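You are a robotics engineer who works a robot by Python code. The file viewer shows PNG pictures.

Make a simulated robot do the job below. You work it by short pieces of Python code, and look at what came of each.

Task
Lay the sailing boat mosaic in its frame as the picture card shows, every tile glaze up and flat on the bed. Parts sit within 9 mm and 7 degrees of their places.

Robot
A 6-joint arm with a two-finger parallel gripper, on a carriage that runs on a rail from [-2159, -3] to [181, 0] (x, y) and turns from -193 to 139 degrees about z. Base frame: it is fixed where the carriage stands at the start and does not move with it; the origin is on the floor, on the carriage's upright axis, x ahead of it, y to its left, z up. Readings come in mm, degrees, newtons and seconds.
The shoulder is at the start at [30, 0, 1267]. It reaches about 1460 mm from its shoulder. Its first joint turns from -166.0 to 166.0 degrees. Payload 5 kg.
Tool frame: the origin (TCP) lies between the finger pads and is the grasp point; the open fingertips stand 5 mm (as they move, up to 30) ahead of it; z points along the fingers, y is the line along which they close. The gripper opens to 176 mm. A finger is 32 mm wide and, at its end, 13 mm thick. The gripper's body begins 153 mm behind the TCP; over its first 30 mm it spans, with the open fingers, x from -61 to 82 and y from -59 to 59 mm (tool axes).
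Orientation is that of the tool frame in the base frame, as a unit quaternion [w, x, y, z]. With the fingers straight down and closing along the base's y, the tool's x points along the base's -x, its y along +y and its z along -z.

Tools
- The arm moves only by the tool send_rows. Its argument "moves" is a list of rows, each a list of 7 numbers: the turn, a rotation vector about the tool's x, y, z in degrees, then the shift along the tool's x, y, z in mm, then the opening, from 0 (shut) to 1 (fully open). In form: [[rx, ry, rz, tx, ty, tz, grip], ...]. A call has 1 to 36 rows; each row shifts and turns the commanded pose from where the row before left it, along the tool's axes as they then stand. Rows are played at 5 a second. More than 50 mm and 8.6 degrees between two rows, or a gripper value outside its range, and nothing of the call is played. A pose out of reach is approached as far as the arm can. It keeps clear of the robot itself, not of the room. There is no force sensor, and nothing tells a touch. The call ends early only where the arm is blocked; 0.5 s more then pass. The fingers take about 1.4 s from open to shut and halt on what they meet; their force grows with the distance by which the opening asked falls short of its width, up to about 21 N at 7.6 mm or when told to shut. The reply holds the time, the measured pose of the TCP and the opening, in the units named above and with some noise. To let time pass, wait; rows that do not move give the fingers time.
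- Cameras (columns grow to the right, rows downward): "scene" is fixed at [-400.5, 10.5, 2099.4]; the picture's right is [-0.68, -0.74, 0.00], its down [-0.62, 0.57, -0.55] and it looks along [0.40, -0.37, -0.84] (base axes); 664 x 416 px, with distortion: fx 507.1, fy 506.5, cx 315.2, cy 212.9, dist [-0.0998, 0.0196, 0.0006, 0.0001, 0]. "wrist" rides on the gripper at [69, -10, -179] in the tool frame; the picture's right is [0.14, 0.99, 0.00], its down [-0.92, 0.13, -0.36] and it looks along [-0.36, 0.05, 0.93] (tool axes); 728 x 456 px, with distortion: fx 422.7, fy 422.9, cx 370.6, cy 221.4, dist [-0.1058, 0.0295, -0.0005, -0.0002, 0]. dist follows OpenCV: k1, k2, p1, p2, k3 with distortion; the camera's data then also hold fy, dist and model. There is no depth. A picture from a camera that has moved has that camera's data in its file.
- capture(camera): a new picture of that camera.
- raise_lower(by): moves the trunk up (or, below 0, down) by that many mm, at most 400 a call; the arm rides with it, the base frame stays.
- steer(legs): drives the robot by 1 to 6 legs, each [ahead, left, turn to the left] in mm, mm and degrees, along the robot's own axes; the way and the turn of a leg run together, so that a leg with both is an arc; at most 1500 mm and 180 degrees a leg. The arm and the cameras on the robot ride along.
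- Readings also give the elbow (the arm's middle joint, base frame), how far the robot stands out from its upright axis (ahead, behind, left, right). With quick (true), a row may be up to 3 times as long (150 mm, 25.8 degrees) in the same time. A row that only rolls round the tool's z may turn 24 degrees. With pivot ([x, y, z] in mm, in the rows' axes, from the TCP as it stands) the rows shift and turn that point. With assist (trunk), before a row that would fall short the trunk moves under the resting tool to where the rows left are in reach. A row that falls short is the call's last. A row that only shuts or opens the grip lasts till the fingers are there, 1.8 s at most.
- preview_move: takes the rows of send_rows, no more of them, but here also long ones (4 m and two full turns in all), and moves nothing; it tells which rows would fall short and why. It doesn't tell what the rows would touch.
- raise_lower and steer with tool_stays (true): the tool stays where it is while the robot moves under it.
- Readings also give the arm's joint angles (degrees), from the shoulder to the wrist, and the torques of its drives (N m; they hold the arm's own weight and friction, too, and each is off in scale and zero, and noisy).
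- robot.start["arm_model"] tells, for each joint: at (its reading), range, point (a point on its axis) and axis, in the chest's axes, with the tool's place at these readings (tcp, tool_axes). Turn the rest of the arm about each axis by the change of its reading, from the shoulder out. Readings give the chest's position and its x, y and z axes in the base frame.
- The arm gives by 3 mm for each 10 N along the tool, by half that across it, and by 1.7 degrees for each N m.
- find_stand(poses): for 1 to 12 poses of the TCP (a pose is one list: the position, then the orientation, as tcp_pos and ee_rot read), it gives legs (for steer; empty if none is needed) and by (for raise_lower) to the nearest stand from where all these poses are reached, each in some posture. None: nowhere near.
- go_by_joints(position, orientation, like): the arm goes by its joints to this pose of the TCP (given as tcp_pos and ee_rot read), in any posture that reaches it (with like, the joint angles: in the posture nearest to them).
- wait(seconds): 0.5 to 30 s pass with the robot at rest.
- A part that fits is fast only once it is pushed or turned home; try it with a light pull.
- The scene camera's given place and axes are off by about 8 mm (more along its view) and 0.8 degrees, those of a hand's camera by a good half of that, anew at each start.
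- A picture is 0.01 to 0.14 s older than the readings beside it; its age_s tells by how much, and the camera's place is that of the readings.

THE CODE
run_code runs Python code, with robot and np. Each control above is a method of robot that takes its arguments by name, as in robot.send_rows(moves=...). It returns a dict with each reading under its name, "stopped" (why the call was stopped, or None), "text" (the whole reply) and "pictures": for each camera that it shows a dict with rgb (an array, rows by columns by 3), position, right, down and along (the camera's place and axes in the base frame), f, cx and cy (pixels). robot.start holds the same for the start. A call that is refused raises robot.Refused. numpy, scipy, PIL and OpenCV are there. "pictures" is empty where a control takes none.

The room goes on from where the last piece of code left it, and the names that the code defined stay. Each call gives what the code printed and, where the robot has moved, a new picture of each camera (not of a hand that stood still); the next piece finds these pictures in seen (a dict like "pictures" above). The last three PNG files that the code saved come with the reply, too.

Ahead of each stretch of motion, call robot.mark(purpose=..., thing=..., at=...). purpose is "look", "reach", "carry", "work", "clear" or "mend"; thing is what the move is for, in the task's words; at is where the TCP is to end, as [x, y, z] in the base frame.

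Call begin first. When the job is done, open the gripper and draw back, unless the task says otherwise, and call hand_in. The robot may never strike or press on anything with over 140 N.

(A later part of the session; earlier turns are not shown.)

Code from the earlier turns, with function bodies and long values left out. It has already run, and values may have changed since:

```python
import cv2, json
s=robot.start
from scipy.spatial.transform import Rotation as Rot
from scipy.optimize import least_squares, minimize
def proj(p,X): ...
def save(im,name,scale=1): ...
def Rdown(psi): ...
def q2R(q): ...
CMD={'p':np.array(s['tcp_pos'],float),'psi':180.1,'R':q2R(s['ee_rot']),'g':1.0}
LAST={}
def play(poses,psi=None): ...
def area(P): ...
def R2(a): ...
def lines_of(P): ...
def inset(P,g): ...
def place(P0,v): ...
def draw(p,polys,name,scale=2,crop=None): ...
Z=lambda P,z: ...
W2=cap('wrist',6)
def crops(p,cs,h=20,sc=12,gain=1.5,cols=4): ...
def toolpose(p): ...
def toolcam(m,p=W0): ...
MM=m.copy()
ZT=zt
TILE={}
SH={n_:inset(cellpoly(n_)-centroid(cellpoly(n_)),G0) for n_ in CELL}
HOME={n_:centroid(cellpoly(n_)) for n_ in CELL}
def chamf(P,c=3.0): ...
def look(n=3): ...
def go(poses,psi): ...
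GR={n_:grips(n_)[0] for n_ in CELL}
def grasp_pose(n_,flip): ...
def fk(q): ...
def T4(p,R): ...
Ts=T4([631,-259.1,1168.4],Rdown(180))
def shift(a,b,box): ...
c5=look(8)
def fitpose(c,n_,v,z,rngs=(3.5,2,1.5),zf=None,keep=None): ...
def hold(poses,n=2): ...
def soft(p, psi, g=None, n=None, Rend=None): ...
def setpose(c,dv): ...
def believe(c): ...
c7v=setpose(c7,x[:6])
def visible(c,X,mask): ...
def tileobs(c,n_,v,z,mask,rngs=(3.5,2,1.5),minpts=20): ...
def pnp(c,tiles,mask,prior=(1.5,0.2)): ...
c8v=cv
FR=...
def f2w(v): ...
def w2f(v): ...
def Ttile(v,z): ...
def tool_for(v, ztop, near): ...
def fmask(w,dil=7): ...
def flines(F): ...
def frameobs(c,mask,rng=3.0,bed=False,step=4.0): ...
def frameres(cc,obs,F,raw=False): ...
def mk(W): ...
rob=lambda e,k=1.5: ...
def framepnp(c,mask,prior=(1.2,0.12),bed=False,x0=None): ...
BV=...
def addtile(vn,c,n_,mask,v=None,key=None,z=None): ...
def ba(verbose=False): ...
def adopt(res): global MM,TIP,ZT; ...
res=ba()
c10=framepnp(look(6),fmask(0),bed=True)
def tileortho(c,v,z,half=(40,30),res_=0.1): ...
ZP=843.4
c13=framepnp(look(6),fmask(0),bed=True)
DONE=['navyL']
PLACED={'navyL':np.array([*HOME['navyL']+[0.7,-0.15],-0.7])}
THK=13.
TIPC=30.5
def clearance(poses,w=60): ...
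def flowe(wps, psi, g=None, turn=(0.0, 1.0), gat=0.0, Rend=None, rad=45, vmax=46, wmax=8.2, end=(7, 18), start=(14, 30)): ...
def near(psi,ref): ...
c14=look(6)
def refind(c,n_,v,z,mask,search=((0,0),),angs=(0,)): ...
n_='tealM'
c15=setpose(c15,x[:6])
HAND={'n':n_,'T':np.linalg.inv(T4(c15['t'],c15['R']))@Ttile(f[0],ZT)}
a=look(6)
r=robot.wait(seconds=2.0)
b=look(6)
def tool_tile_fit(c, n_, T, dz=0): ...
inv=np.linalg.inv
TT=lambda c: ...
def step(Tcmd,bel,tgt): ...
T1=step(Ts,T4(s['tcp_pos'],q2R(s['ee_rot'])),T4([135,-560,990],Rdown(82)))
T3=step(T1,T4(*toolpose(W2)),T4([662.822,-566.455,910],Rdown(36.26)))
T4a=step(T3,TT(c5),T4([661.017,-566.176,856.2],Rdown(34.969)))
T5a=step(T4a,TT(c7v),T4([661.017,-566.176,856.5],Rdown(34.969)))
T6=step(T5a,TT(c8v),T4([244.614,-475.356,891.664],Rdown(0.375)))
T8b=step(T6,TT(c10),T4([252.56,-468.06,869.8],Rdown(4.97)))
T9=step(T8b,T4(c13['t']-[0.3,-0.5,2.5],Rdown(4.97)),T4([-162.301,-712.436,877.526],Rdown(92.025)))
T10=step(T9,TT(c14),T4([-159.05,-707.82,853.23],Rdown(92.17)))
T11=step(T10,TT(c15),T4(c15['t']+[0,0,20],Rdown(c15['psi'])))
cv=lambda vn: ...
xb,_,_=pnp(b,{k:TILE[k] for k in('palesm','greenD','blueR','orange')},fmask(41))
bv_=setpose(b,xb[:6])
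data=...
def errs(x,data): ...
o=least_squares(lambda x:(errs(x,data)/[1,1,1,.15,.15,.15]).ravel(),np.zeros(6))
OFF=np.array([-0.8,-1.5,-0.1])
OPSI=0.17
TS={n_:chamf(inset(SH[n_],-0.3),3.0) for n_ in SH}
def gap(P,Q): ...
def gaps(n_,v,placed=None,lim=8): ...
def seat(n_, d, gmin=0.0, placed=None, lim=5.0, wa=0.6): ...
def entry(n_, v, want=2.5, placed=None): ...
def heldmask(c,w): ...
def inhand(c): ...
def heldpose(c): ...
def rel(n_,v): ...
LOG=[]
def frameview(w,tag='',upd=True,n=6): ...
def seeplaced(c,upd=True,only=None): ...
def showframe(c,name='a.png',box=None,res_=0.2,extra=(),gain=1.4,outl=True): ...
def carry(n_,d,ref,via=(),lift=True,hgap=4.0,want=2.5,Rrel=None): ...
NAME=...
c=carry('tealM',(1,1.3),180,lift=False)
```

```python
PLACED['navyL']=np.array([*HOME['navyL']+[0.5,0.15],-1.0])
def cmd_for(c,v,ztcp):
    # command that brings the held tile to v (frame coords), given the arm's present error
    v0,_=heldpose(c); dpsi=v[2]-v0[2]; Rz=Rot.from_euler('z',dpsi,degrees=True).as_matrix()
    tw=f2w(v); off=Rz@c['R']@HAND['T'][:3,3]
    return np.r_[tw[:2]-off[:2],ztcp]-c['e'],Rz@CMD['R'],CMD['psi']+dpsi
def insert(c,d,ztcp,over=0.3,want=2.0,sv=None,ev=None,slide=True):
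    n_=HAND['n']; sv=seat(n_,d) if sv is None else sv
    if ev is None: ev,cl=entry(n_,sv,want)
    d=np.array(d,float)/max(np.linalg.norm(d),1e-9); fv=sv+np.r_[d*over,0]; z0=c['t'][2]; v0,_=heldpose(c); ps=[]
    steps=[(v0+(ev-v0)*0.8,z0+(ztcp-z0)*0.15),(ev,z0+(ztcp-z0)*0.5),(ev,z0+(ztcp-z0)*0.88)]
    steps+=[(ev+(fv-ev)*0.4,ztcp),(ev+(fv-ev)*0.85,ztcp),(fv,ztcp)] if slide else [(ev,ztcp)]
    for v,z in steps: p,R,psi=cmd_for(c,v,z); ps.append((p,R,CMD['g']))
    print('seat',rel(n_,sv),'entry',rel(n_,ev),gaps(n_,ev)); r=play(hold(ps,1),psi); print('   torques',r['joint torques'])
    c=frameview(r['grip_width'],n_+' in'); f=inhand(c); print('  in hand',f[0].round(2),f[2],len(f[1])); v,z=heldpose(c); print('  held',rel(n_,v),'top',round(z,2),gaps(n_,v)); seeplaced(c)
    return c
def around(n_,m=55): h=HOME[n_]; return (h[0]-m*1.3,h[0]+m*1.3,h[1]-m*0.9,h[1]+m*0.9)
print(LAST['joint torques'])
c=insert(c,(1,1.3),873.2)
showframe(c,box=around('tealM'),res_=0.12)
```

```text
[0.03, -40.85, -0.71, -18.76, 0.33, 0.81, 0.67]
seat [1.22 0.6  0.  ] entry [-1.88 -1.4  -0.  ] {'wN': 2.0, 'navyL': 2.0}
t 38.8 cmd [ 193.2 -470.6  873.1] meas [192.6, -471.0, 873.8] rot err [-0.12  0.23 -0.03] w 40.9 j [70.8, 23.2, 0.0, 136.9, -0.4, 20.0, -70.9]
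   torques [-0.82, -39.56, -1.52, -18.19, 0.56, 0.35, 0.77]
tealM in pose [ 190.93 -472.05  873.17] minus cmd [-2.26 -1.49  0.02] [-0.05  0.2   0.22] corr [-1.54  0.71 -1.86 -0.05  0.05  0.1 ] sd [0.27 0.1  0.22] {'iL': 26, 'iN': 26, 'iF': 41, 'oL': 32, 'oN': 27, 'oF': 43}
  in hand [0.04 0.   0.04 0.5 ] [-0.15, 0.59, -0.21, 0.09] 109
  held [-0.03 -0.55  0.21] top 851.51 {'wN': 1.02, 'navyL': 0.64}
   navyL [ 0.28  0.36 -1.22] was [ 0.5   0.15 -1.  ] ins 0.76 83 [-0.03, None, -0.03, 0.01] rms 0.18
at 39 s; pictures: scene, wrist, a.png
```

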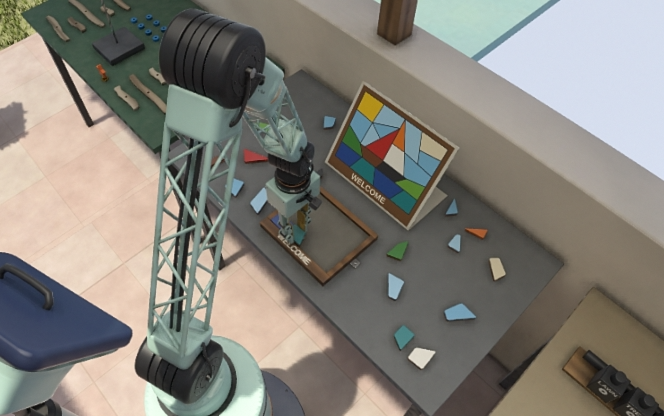

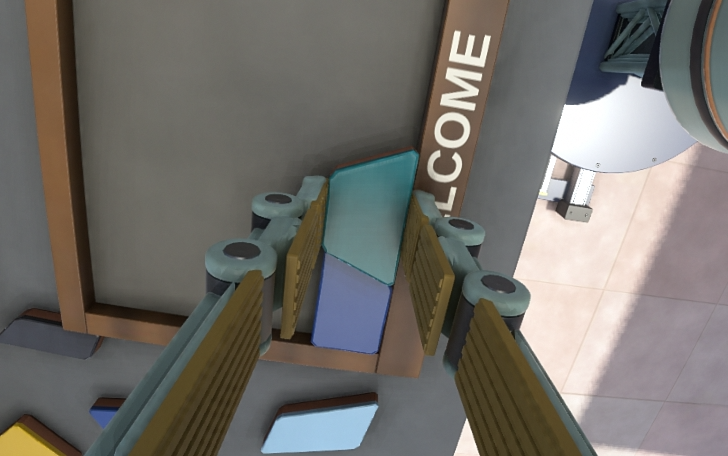

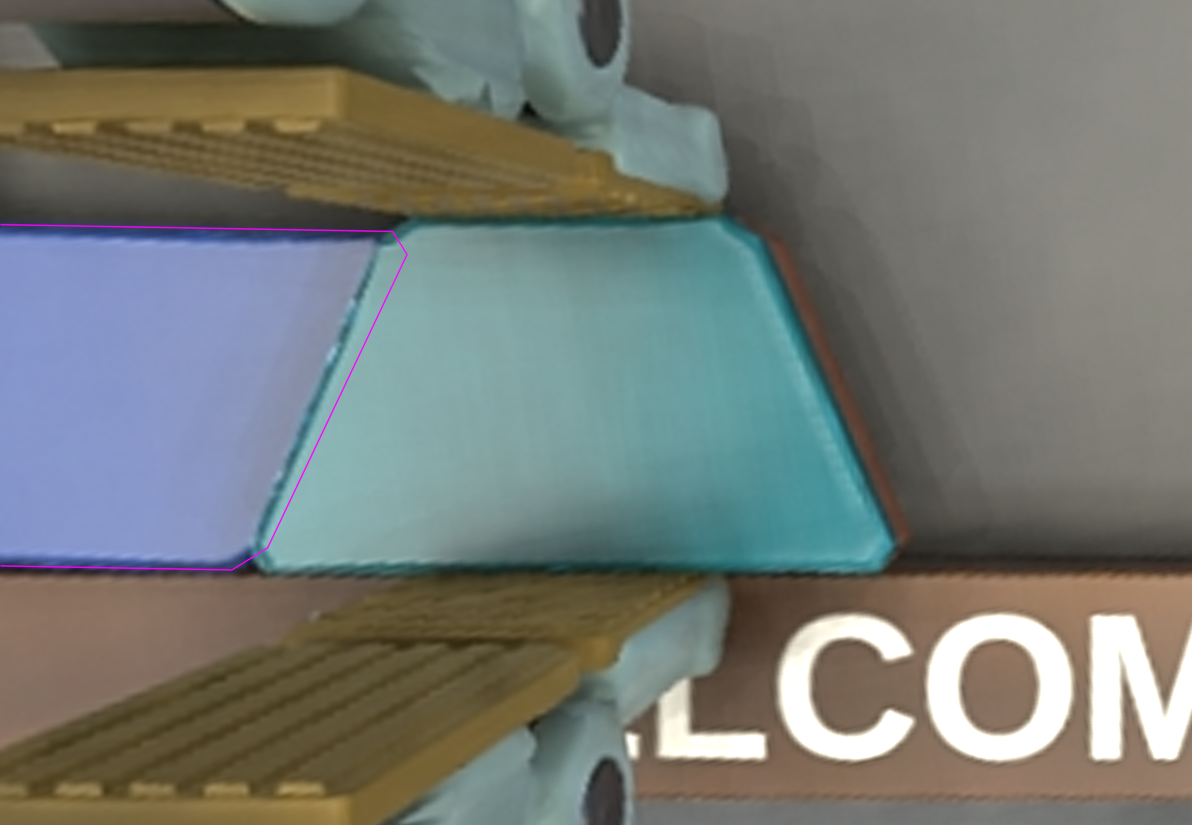

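```python
def release(c,nudge=(0,0,0),dz=0,open_by=9):
    n_=HAND['n']; ps=[]; p=CMD['p'].copy(); R=CMD['R']; psi=CMD['psi']; v,_=heldpose(c)
    if np.any(nudge) or dz:
        p=p+np.r_[R2(FR['a'])@np.array(nudge[:2],float),dz]; R=Rot.from_euler('z',nudge[2],degrees=True).as_matrix()@R; psi+=nudge[2]; ps=[(p,R,CMD['g'])]*3
    robot.mark(purpose='clear',thing=NAME[n_],at=[*map(float,p)])
    ps+=[(p,R,(c['w']+open_by)/176)]
    r=play(hold(ps,1),psi); HAND['n']=None; DONE.append(n_); PLACED[n_]=v+np.array(nudge)*0.7
    c=frameview(r['grip_width'],n_+' let go'); m_=fmask(r['grip_width'],dil=3)
    f=refind(c,n_,f2w(PLACED[n_]),ZP,m_)
    if f: PLACED[n_]=w2f(f[0]); print('  lies',rel(n_,PLACED[n_]),'ins %.2f'%f[0][3],len(f[1]),f[2],'rms %.2f'%f[3],gaps(n_,PLACED[n_]))
    else: print('  NOT FITTED')
    seeplaced(c); return c
c=release(c,(1.1,1.1,-0.2))
showframe(c,box=(-25,135,20,105),res_=0.12,outl=False); showframe(c,'b.png',box=(-25,135,20,105),res_=0.12)
```

```text
t 40.1 cmd [ 194.3 -469.4  873.1] meas [195.7, -469.9, 873.5] rot err [-0.23  0.11  0.12] w 50.0 j [70.6, 23.2, 0.0, 136.9, 0.0, 20.1, -70.6]
tealM let go pose [ 193.87 -470.73  873.02] minus cmd [-0.42 -1.29 -0.13] [ 0.07  0.2  -0.05] corr [-1.98  0.19 -0.39 -0.07  0.02  0.1 ] sd [0.26 0.1  0.23] {'iL': 26, 'iN': 38, 'iF': 41, 'oL': 31, 'oN': 28, 'oF': 42}
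  lies [ 1.56 -0.35 -0.06] ins 0.48 108 [-0.1, 0.38, -0.31, 0.17] rms 0.42 {'wN': 0.91, 'navyL': -0.69}
   navyL [ 0.83  0.17 -0.4 ] was [ 0.5   0.15 -1.  ] ins 0.92 105 [0.1, -0.11, 0.07, -0.12] rms 0.25
   tealM [ 1.56 -0.32 -0.1 ] was [ 1.56 -0.35 -0.06] ins 0.49 109 [-0.1, 0.39, -0.29, 0.15] rms 0.41
at 40 s; pictures: scene, wrist, a.png, b.png
```

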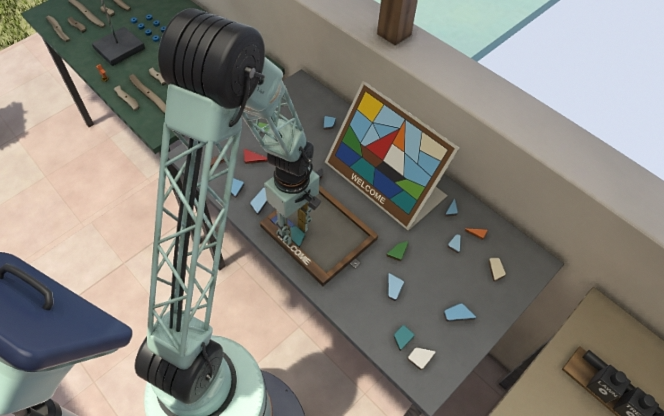

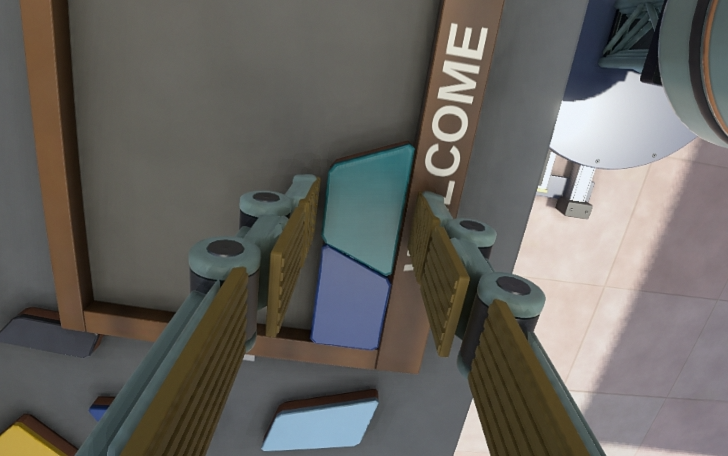

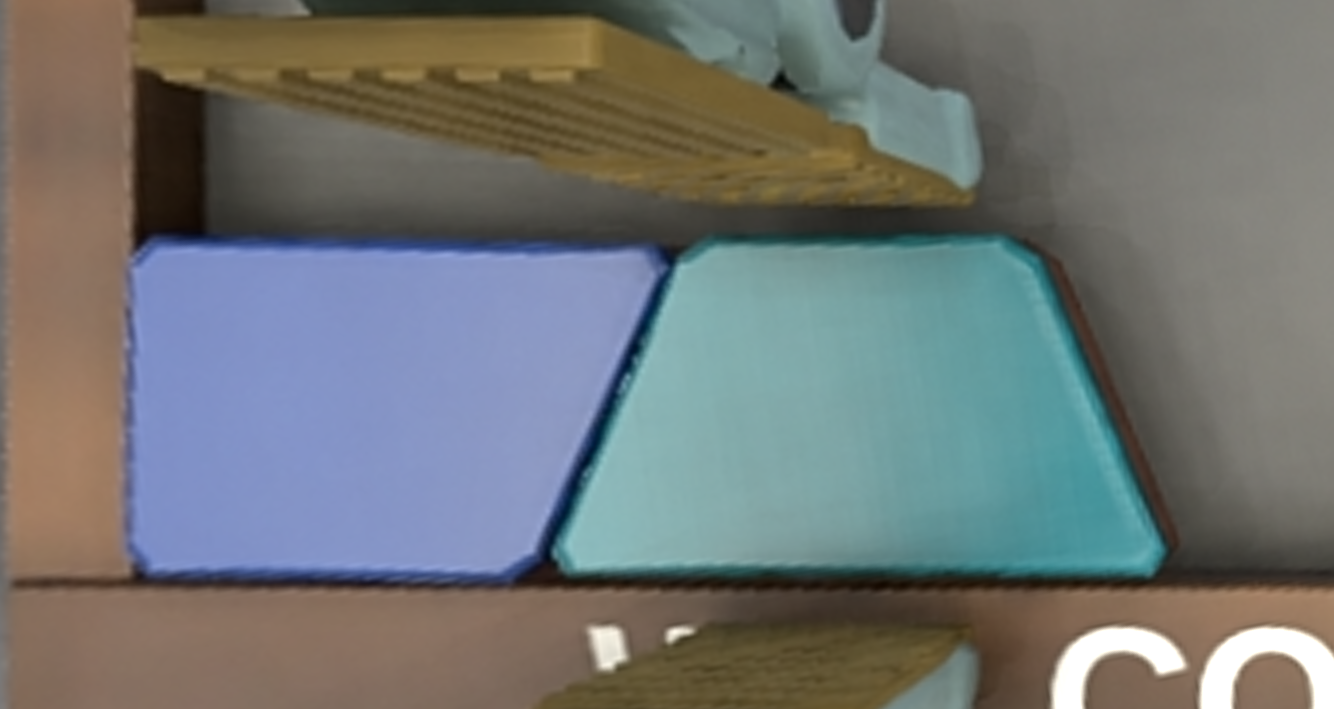

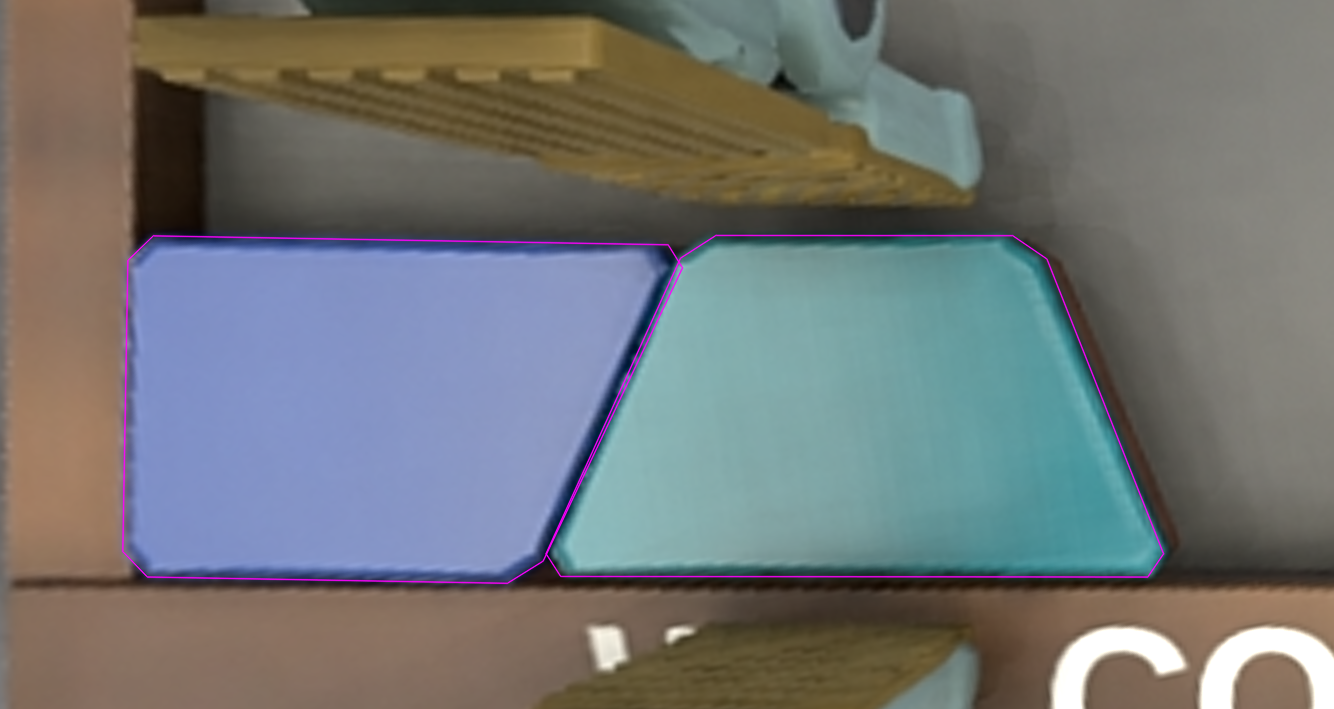

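```python
PLACED['navyL']=np.array([*HOME['navyL']+[0.8,0.1],-0.5])
ZIN=22.3; OFFT=np.array([-0.2,-1.2,0.0]); WG={k:GR[k]['w']+0.6 for k in GR}
def reach(n_,ref,via=(),margin=16,zup=0):
    xy,psi=grasp_pose(n_,0); psi=near(psi,ref); zh=ZT+TIPC+13; p=np.r_[xy,zh]-OFFT; w=WG[n_]+margin; zt=902+zup
    robot.mark(purpose='reach',thing=NAME[n_],at=[*map(float,xy),float(ZT+ZIN)])
    ps=flowe([(*CMD['p'][:2],zt+4),*[(*q,zt) for q in via],(*p[:2],zt-4),p+[0,0,4]],psi,g=w/176,gat=0.15,turn=(0.1,0.9),end=(10,24))
    ps+=[(p+[0,0,z],ps[-1][1],w/176) for z in (0.7,0)]
    cl=clearance(ps,w); print(n_,'psi',round(psi,1),len(ps),'card clearance',cl); assert cl[0]>12
    r=play(ps,psi); c=look(5); c['w']=r['grip_width']; m_=fmask(c['w'],dil=3)
    print('   cam minus cmd',(c['t']-CMD['p']).round(2))
    f=refind(c,n_,TILE[n_],ZT,m_,search=((0,0),(3,0),(-3,0),(0,3),(0,-3)))
    print('  ',n_,f[0].round(2),'moved',(f[0][:3]-TILE[n_]).round(1),len(f[1]),f[2],'rms %.2f'%f[3]); d0=f[0][:3]-TILE[n_]; TILE[n_]=f[0][:3].copy(); c['seen']={}
    for k in TILE:
        if k==n_ or k in DONE or not visible(c,Z(place(SH[k],TILE[k]),ZT),m_).any(): continue
        f=refind(c,k,TILE[k],ZT,fmask(c['w']),search=((0,0),d0[:2]))
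        if f and len({q[0] for q in f[1]})>=3 and len(f[1])>45 and np.linalg.norm(f[0][:2]-TILE[k][:2])<7:
            print('    also',k,(f[0][:3]-TILE[k]).round(1),len(f[1])); TILE[k]=f[0][:3].copy(); c['seen'][k]=TILE[k]
    return c
def grab(c,n_,bias=(0,0),zin=None):
    zin=ZIN if zin is None else zin
    xy,psi=grasp_pose(n_,0); psi=near(psi,CMD['psi']); e=c['t']-CMD['p']; e=np.r_[0.5*(e[:2]+OFFT[:2]),0]
    p=np.r_[xy+np.array(bias),ZT+zin]-e; psi-=0.1
    ps=soft(p,psi,n=4); ps=hold(ps,1); ps+=[(ps[-1][0],ps[-1][1],0.0)]
    r=play(ps,psi); w=r['grip_width']; c2=look(5); c2['w']=w; z=CMD['p'][2]
    if c['seen']:
        x,l,co=pnp(c2,c['seen'],fmask(w)); c2=setpose(c2,x[:6]); c2['w']=w
        print('   pnp',x[:6].round(2),l,'minus cmd',(c2['t']-CMD['p']).round(2),'hover cam minus cmd',(c['t'][2]-(ZT+TIPC+13)).round(2))
    # height from the command (good to about 0.5 mm), tilt from the readings
    c2=setpose(c2,np.r_[0,0,z-toolpose(c2['raw'])[0][2],0,0,0]); c2['w']=w
    g=GR[n_]; a=c2['psi']-g['ang']; a=TILE[n_][2]+(a-TILE[n_][2]+90)%180-90
    v0=np.r_[(c2['t']+c2['R'][:,2]*zin)[:2]-R2(a)@g['ctr'],a]; best=None
    ex=np.array([np.cos(np.radians(c2['psi'])),np.sin(np.radians(c2['psi']))])
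    for v in (v0,v0+np.r_[ex*2,0],v0-np.r_[ex*2,0],TILE[n_]):
        f=fitpose(c2,n_,v,ZT,rngs=(3,2,1.5))
        if f is not None and (best is None or len(f[1])/(0.15+f[3])>len(best[1])/(0.15+best[3])): best=f
    f=best; HAND.update(n=n_,T=inv(TT(c2))@Ttile(f[0],ZT)); T=HAND['T']
    print('   width',w,'expected',round(WG[n_],1),'fit',(f[0][:3]-v0).round(2),'ins %.2f'%f[0][3],len(f[1]),f[2],'rms %.2f'%f[3],'in hand',T[:3,3].round(2))
    return c2
def showhand(c,name='a.png'):
    tc=toolcam(MM,c['raw']); P=Z(TS[HAND['n']],0)@HAND['T'][:3,:3].T+HAND['T'][:3,3]
    draw(dict(tc,rgb=c['rgb']*1.3),[P],name,4,(270,110,470,330))
c=reach('tealR',90,margin=12)
draw(c,[Z(place(TS[k],TILE[k]),ZT) for k in ['tealR',*c['seen']]],'a.png',2)
```

```text
tealR psi 91.3 16 card clearance (np.float64(215.2), 'fing', 0)
t 43.6 cmd [-229.  -472.1  874.5] meas [-228.7, -473.7, 874.2] rot err [-0.24 -0.08 -0.02] w 53.1 j [118.8, 25.0, 0.0, 132.0, 0.6, 23.1, -30.8]
   cam minus cmd [-0.71 -2.77  0.19]
   tealR [-229.49 -474.17   91.36   -0.03] moved [ 1.1 -0.9  0.1] 97 [-0.12, -0.04, 0.03, 0.03] rms 0.41
    also blueR [ 0.1 -1.3 -0.7] 65
    also white [ 1.3 -0.8  0.2] 81
at 44 s; pictures: scene, wrist, a.png
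```

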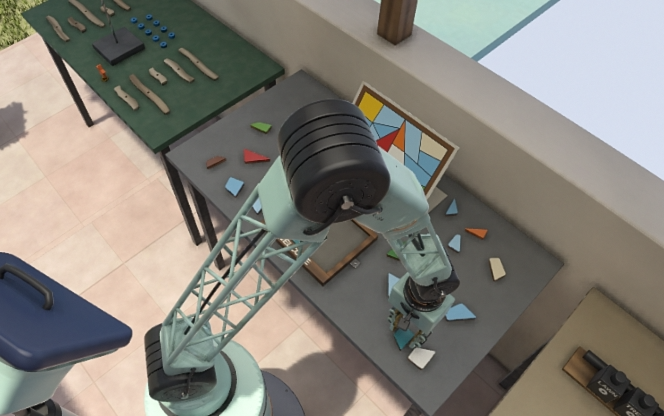

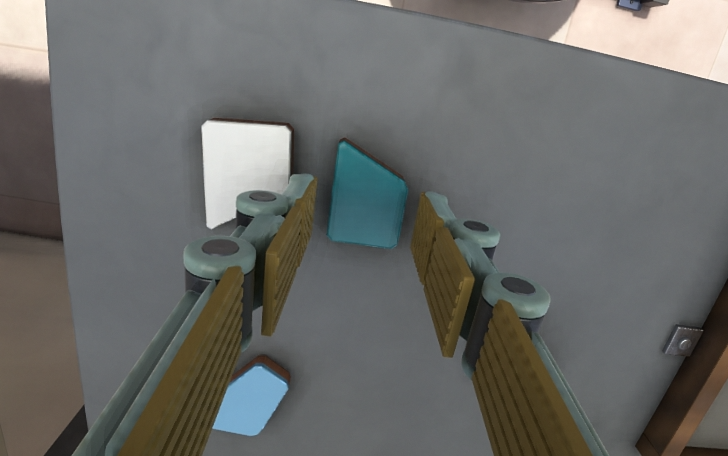

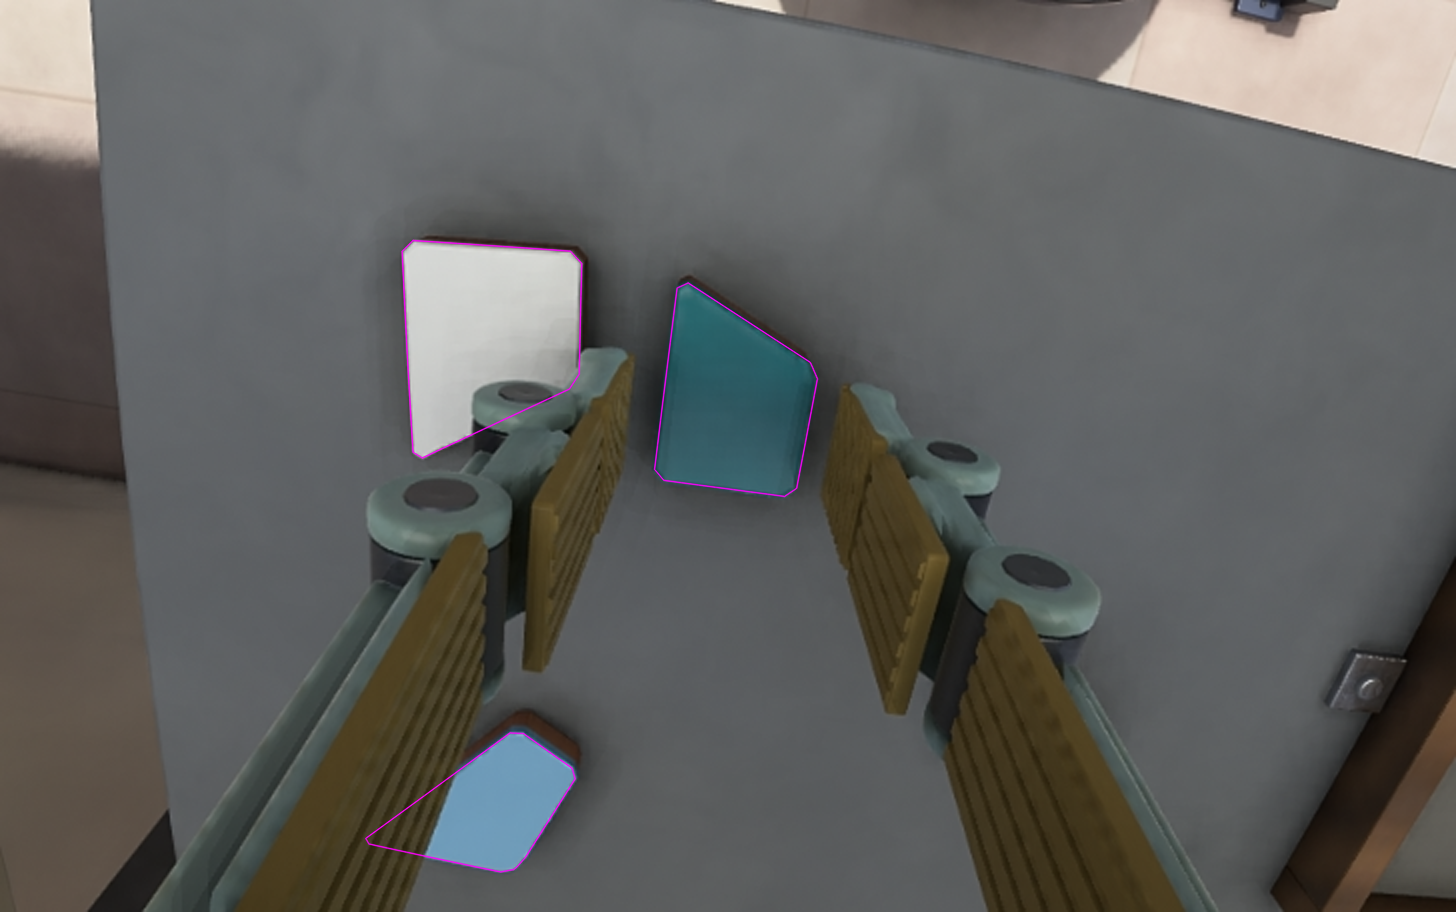

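```python
def fingergap(n_,w,bias=(0,0)):
    xy,psi=grasp_pose(n_,0); out={}
    for sgn in (1,-1):
        F=np.array([(-17,w/2),(17,w/2),(17,w/2+14),(-17,w/2+14)])*[1,sgn]; F=F if area(F)>0 else F[::-1]; F=place(F,[*(xy+np.array(bias)),psi])
        for k in TILE:
            if k!=n_ and k not in DONE: out[k]=min(out.get(k,99),gap(F,place(TS[k],TILE[k])))
        out['frame']=min(out.get('frame',99),gap(F,place(np.array([(136.5,118),(-136.5,118),(-136.5,-106.5),(136.5,-106.5)]),[*FR['c'],FR['a']])))
    return {k:round(float(v),1) for k,v in out.items() if v<15}
print(fingergap('tealR',53.1),fingergap('tealR',53.1,(1,0)))
assert fingergap('tealR',53.1,(1,0)).get('white',9)>3
c=grab(c,'tealR',bias=(1,0)); showhand(c)
assert abs(c['w']-WG['tealR'])<2
OFF=np.array([-0.9,-0.8,0.0]); OPSI=0.1
c=carry('tealR',(-1,1),0)
showframe(c,'b.png',box=around('tealR'),res_=0.12)
```

```text
{'white': 3.4} {'white': 4.4}
t 45.8 cmd [-226.7 -472.1  853.3] meas [-225.4, -473.8, 851.9] rot err [ 0.16 -0.16 -0.2 ] w 41.1 j [118.4, 27.0, 0.0, 133.1, 0.1, 19.7, -29.9]
   pnp [-1.99  0.89 -0.11 -0.06 -0.02  0.02] ['blueR', 'white'] minus cmd [-0.17 -2.93  0.13] hover cam minus cmd 0.19
   width 41.1 expected 40.9 fit [ 0.08  1.02 -0.57] ins -0.00 87 [-0.26, 0.17, -0.53, 0.2] rms 0.41 in hand [ 1.02 -1.28 22.3 ]
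seat [-0.55  0.6  -0.  ] {'wR': 0.0, 'wN': 0.0} entry [ 1.95 -1.9   0.  ] 2.5
18 card clearance (np.float64(214.0), 'fing', 16)
t 49.6 cmd [  66.8 -472.9  882.7] meas [67.2, -472.8, 882.5] rot err [-0.11 -0.   -0.16] w 41.1 j [85.5, 21.0, 0.0, 139.7, -0.1, 19.1, 93.8]
tealR hover pose [  66.11 -473.4   882.57] minus cmd [-0.68 -0.5  -0.13] [-0.16  0.1   0.25] corr [-1.17  0.01 -0.3   0.03  0.07  0.05] sd [0.24 0.12 0.28] {'iR': 15, 'iN': 16, 'iF': 40, 'oR': 21, 'oN': 23, 'oF': 31}
  in hand [-0.01 -0.04 -0.13  0.27] [-0.22, 0.35, -0.61, 0.36] 85
  held [ 2.12 -1.7   0.02] top 860.26 {'wR': 2.66, 'wN': 2.29}
   tealM [2.37 0.34 1.78] was [ 1.56 -0.35 -0.06] ins -0.00 25 [0.03, -0.02, None, None] rms 0.21
at 50 s; pictures: scene, wrist, a.png, b.png
```

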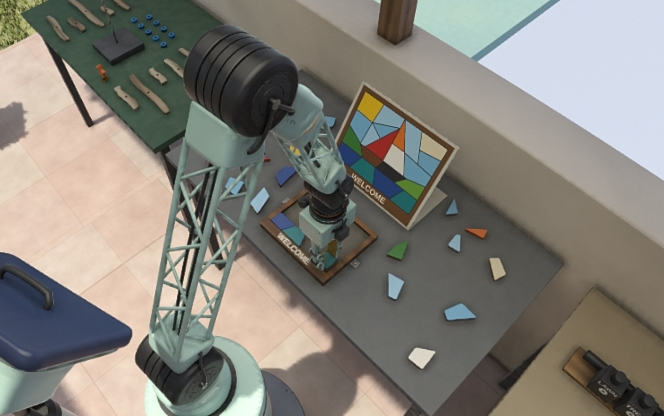

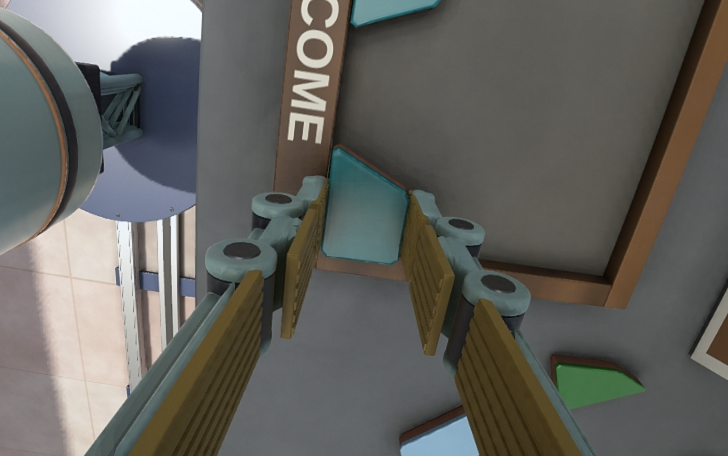

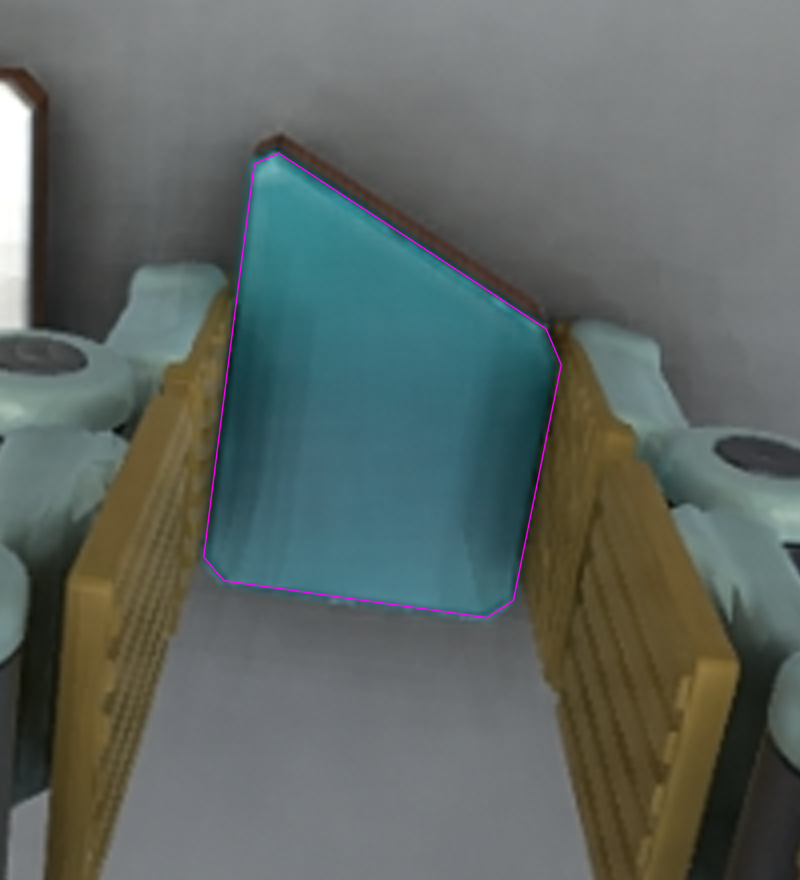

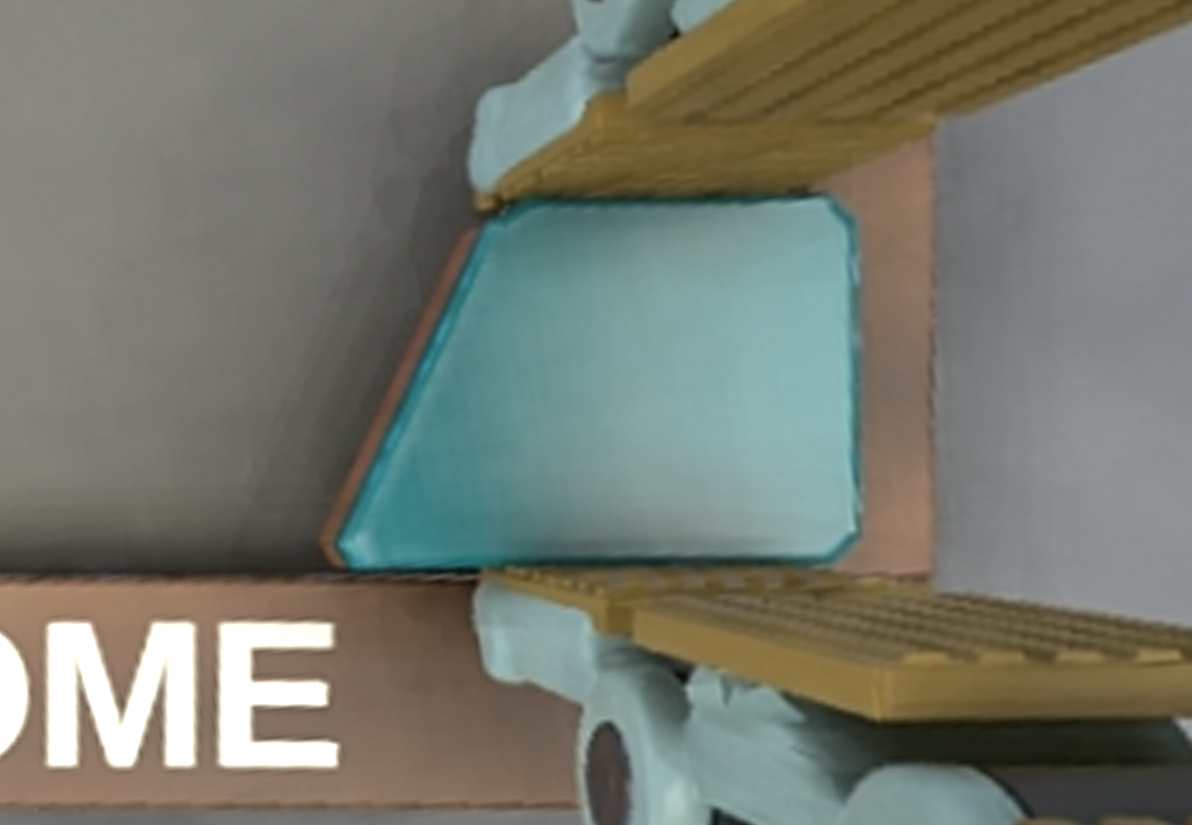

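```python
def inhand(c,snap=True):
    n_=HAND['n']; cc,f=tool_tile_fit(c,n_,HAND['T']); T0=HAND['T']; T=T0@Ttile(f[0],0); g=GR[n_]
    a=np.degrees(np.arctan2(T[1,0],T[0,0])); da=(a-g['ang']+90)%180-90     # 0 when the gripped edge lies flush on the pad
    cy=(T[:3,:3]@np.r_[g['ctr'],0]+T[:3,3])[1]
    print('   off flush %.2f deg, off centre %.2f'%(da,cy),end='')
    if snap and abs(da)<1.6 and abs(cy)<0.9 and abs(c['w']-WG[n_])<1.0:
        vv=f[0][:3].copy(); vv[2]+=da*0.85; I=np.array([q[0] for q in f[1]]); X=np.array([q[1] for q in f[1]]); n,d=lines_of(SH[n_])
        def fr(x):
            Tx=T0@Ttile([x[0],x[1],vv[2]],0); return np.r_[rob((((X-x[:2])@R2(vv[2]))*n[I]).sum(1)-d[I]+x[2],0.4),8*(Tx[:3,:3]@np.r_[g['ctr'],0]+Tx[:3,3])[1],0.5*x[2]]
        x=least_squares(fr,[vv[0],vv[1],0]).x; T=T0@Ttile([x[0],x[1],vv[2]],0); print(' snapped',end='')
    HAND['T']=T; return f
inhand(c); print(rel('tealR',heldpose(c)[0]))
c=insert(c,(-1,1),873.0,over=1.3)
showframe(c,box=around('tealR'),res_=0.12)
```

```text
off flush 0.69 deg, off centre 0.13 snapped[ 1.7  -1.55  0.62]
seat [-0.55  0.6  -0.  ] entry [ 1.45 -1.4  -0.  ] {'wR': 2.0, 'wN': 2.0}
t 51.0 cmd [  63.6 -469.8  873.1] meas [64.7, -471.8, 873.5] rot err [-0.11  0.23 -0.21] w 41.1 j [86.0, 21.8, 0.0, 140.2, 0.5, 17.7, 93.2]
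   torques [1.94, -37.79, -0.84, -15.63, -0.42, 1.13, 0.81]
tealR in pose [  62.95 -472.58  873.8 ] minus cmd [-0.65 -2.76  0.67] [-0.16 -0.05  0.37] corr [-0.63  0.77 -1.08  0.08  0.08  0.05] sd [0.22 0.11 0.27] {'iR': 16, 'iN': 15, 'iF': 35, 'oR': 18, 'oN': 22, 'oF': 21}
   off flush 0.74 deg, off centre 0.17 snapped  in hand [ 0.45 -0.17 -0.64  0.23] [-0.24, 0.34, -0.66, 0.29] 86
  held [-0.88 -0.77  0.11] top 851.5 {'wR': -0.37, 'wN': 1.31}
at 51 s; pictures: scene, wrist, a.png
```

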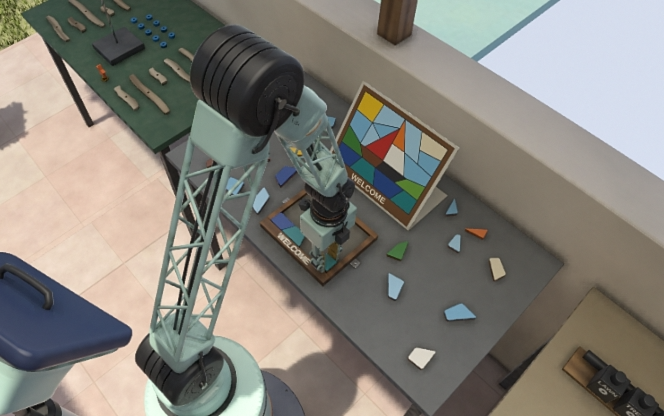

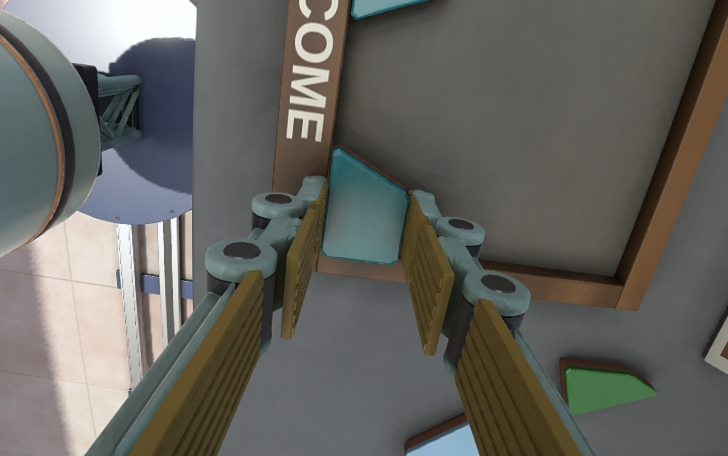

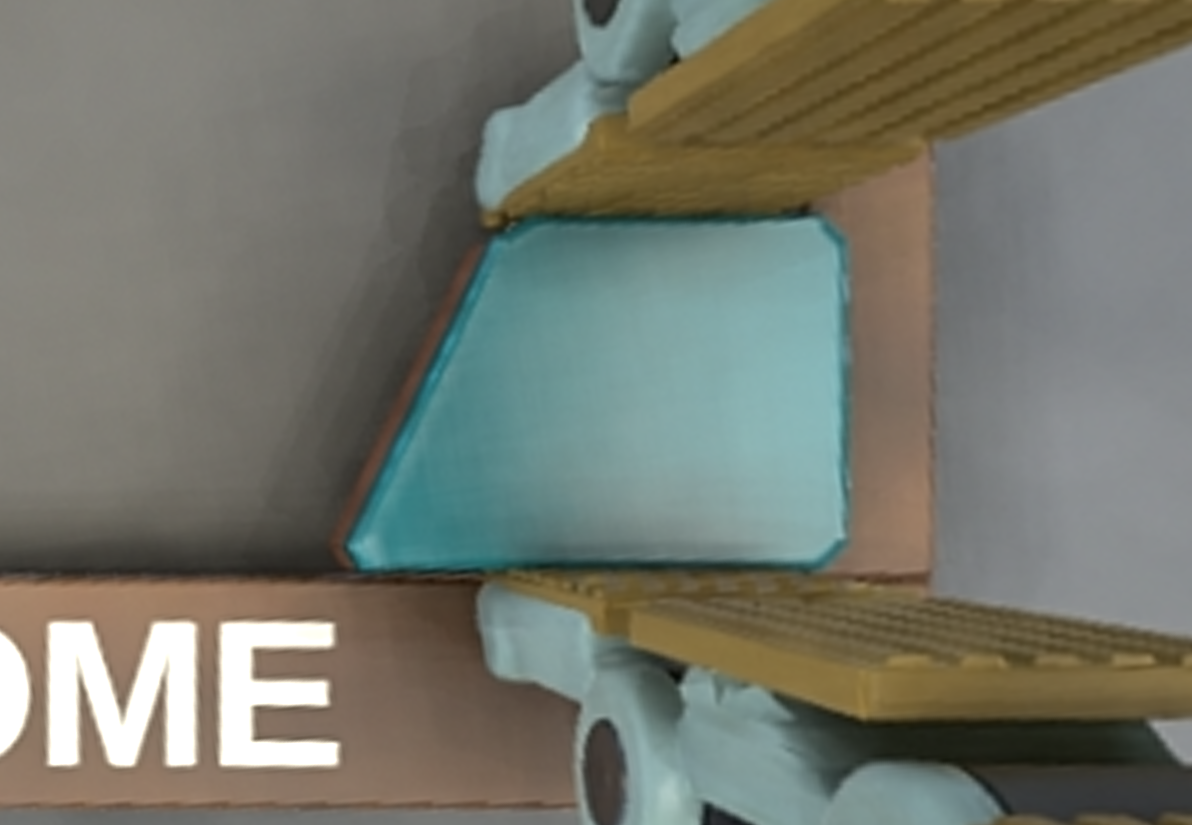

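```python
c=release(c,(0.2,0.8,-0.2),dz=0.5)
showframe(c,box=around('tealR'),res_=0.12,outl=False)
```

```text
t 52.3 cmd [  63.8 -469.   873.6] meas [61.5, -470.6, 873.0] rot err [ 0.11 -0.11 -0.18] w 49.8 j [85.9, 21.9, 0.0, 140.2, -0.2, 18.1, 94.4]
tealR let go pose [  62.42 -471.28  873.73] minus cmd [-1.37 -2.25  0.1 ] [0.12 0.14 0.18] corr [-0.74  0.08  0.56  0.02  0.07  0.11] sd [0.2  0.1  0.28] {'iR': 25, 'iN': 25, 'iF': 33, 'oR': 20, 'oN': 22, 'oF': 19}
  lies [0.44 0.09 0.16] ins 0.41 73 [-0.12, 0.15, -0.35, 0.94] rms 0.45 {'wR': 0.94, 'wN': 0.42}
   tealR [ 0.75 -0.03 -0.5 ] was [0.44 0.09 0.16] ins 0.20 81 [-0.24, 0.26, -0.65, 0.35] rms 0.43
at 52 s; pictures: scene, wrist, a.png
```

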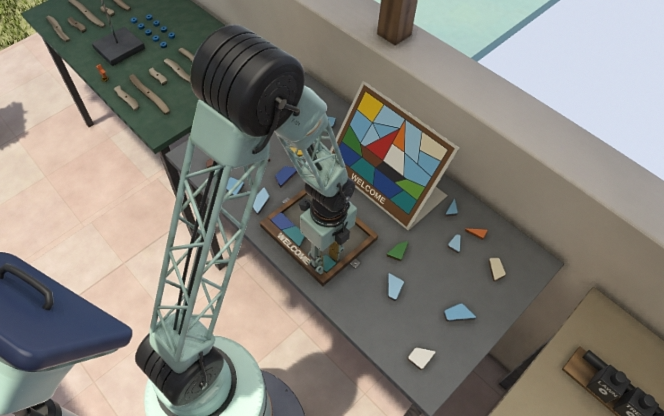

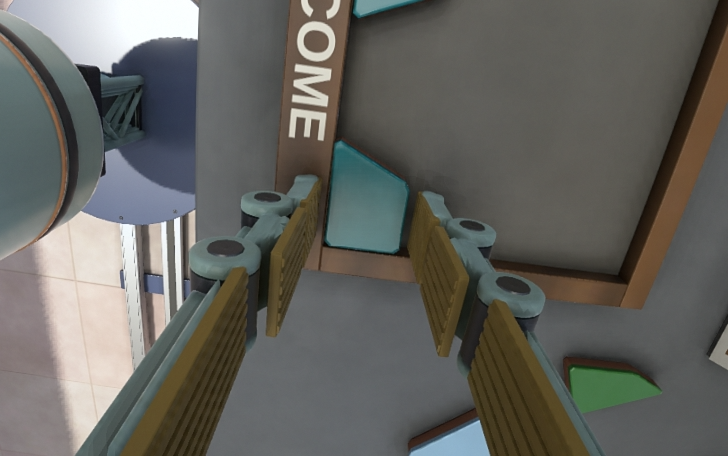

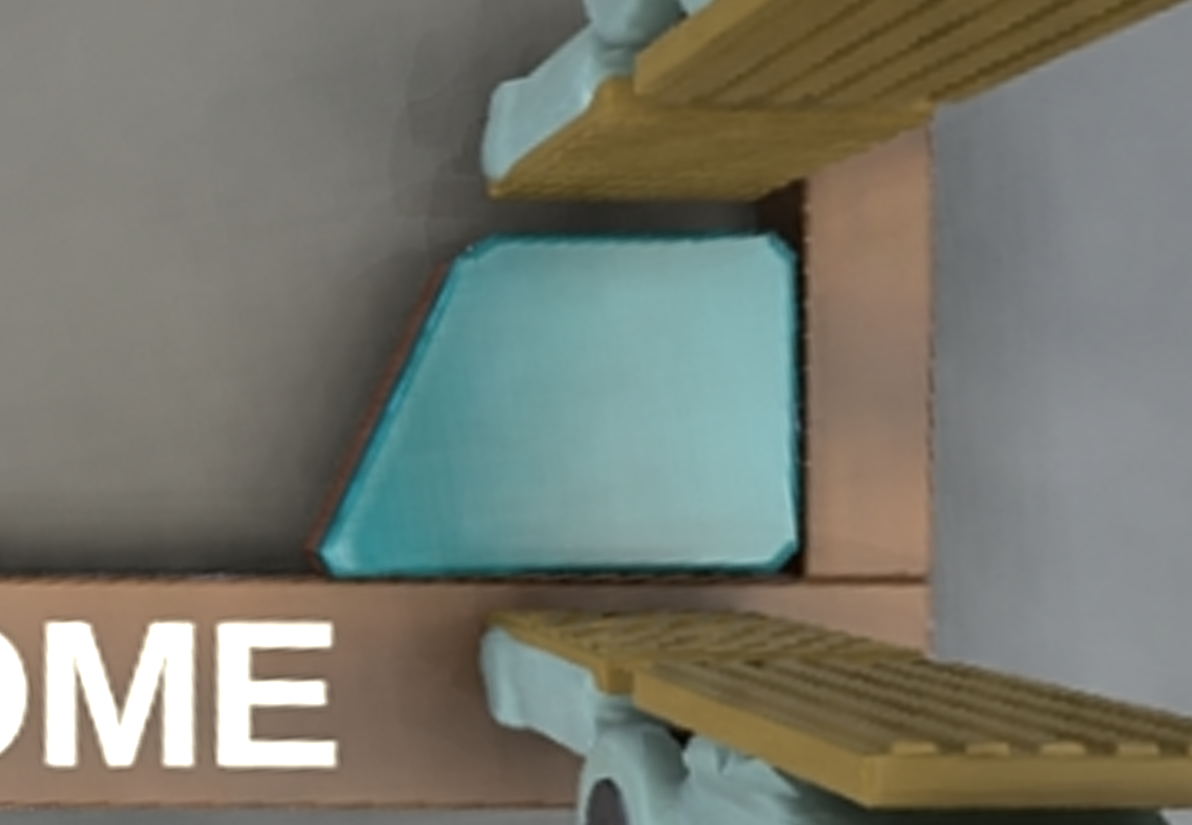

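```python
ZP=843.1; PLACED['tealR']=np.array([*HOME['tealR']+[0.35,0.0],0.2]); PLACED['tealM']=np.array([*HOME['tealM']+[1.6,-0.3],-0.06])
c=reach('navyM',90); print(fingergap('navyM',c['w']))
c=grab(c,'navyM',zin=22.8); showhand(c)
assert abs(c['w']-WG['navyM'])<2
inhand(c); print(HAND['T'][:3,3])
c=carry('navyM',(0,1),180); print(HAND['T'][:3,3])
showframe(c,'b.png',box=(-135,135,0,110),res_=0.2)
```

```text
navyM psi 98.3 17 card clearance (np.float64(100.5), 'tip', 16)
t 55.9 cmd [ 387.8 -600.2  874.5] meas [389.3, -601.2, 873.8] rot err [ 0.    0.   -0.41] w 57.4 j [59.1, 33.6, 0.0, 112.0, 0.0, 34.4, 22.3]
   cam minus cmd [ 1.73 -2.15  0.4 ]
   navyM [ 387.73 -602.79  278.19    0.27] moved [ 1.9 -1.1 -0.1] 124 [-0.56, 0.19, -0.05, 0.21] rms 0.37
    also yellow [ 1.9 -1.6 -0.1] 114
    also greenL [ 2.2 -1.3  0.2] 81
    also red [ 2.2 -0.8 -0. ] 135
{}
t 57.9 cmd [ 388.7 -600.9  853.8] meas [388.4, -599.8, 853.4] rot err [ 0.01 -0.16 -0.1 ] w 40.9 j [59.1, 35.0, 0.0, 112.6, 0.0, 32.2, 22.7]
   pnp [ 0.05 -0.21 -0.13 -0.32  0.06 -0.22] ['yellow', 'greenL', 'red'] minus cmd [ 0.53 -0.81  0.42] hover cam minus cmd 0.4
   width 40.9 expected 40.9 fit [0.05 0.03 0.14] ins 0.23 110 [-0.42, 0.17, -0.06, 0.21] rms 0.46 in hand [ 0.02 -1.73 22.8 ]
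   off flush -0.14 deg, off centre 0.06 snapped[ 0.07552792 -1.77771641 22.79789479]
seat [-0.   0.6 -0. ] {'wN': -0.0, 'tealM': 2.15, 'tealR': 0.39} entry [ 0.83 -2.53  0.07] 2.5
17 card clearance (np.float64(100.6), 'tip', 0)
t 61.5 cmd [ 126.5 -473.5  882.9] meas [126.3, -475.4, 882.3] rot err [-0.    0.11 -0.23] w 40.9 j [78.4, 21.6, 0.0, 138.3, -0.5, 20.1, -78.3]
navyM hover pose [ 123.86 -475.69  881.81] minus cmd [-2.66 -2.23 -1.09] [-0.02  0.2   0.31] corr [-1.18  0.07 -1.46  0.04  0.09  0.16] sd [0.11 0.12 0.19] {'iL': 24, 'iR': 32, 'iN': 43, 'iF': 59, 'oL': 24, 'oR': 13, 'oN': 40, 'oF': 61}
   off flush -0.61 deg, off centre 0.14 snapped  in hand [-0.03  0.13  0.59  0.37] [-0.44, 0.08, -0.05, 0.16] 82
  held [-0.96 -3.94  0.34] top 859.01 {'wN': 4.4, 'tealM': 4.54, 'tealR': 1.53}
   navyL [ 0.98  0.25 -0.2 ] was [ 0.8  0.1 -0.5] ins 0.74 102 [0.06, -0.1, 0.03, -0.15] rms 0.27
   tealM [ 2.24 -0.21  0.81] was [ 1.6  -0.3  -0.06] ins 0.49 87 [-0.09, None, 0.03, 0.04] rms 0.26
   tealR [0.37 0.37 0.43] was [0.35 0.   0.2 ] ins 0.20 75 [-0.02, 0.05, -0.18, 0.6] rms 0.29
[ 0.01900297 -1.75693144 22.79804756]
at 61 s; pictures: scene, wrist, a.png, b.png
```

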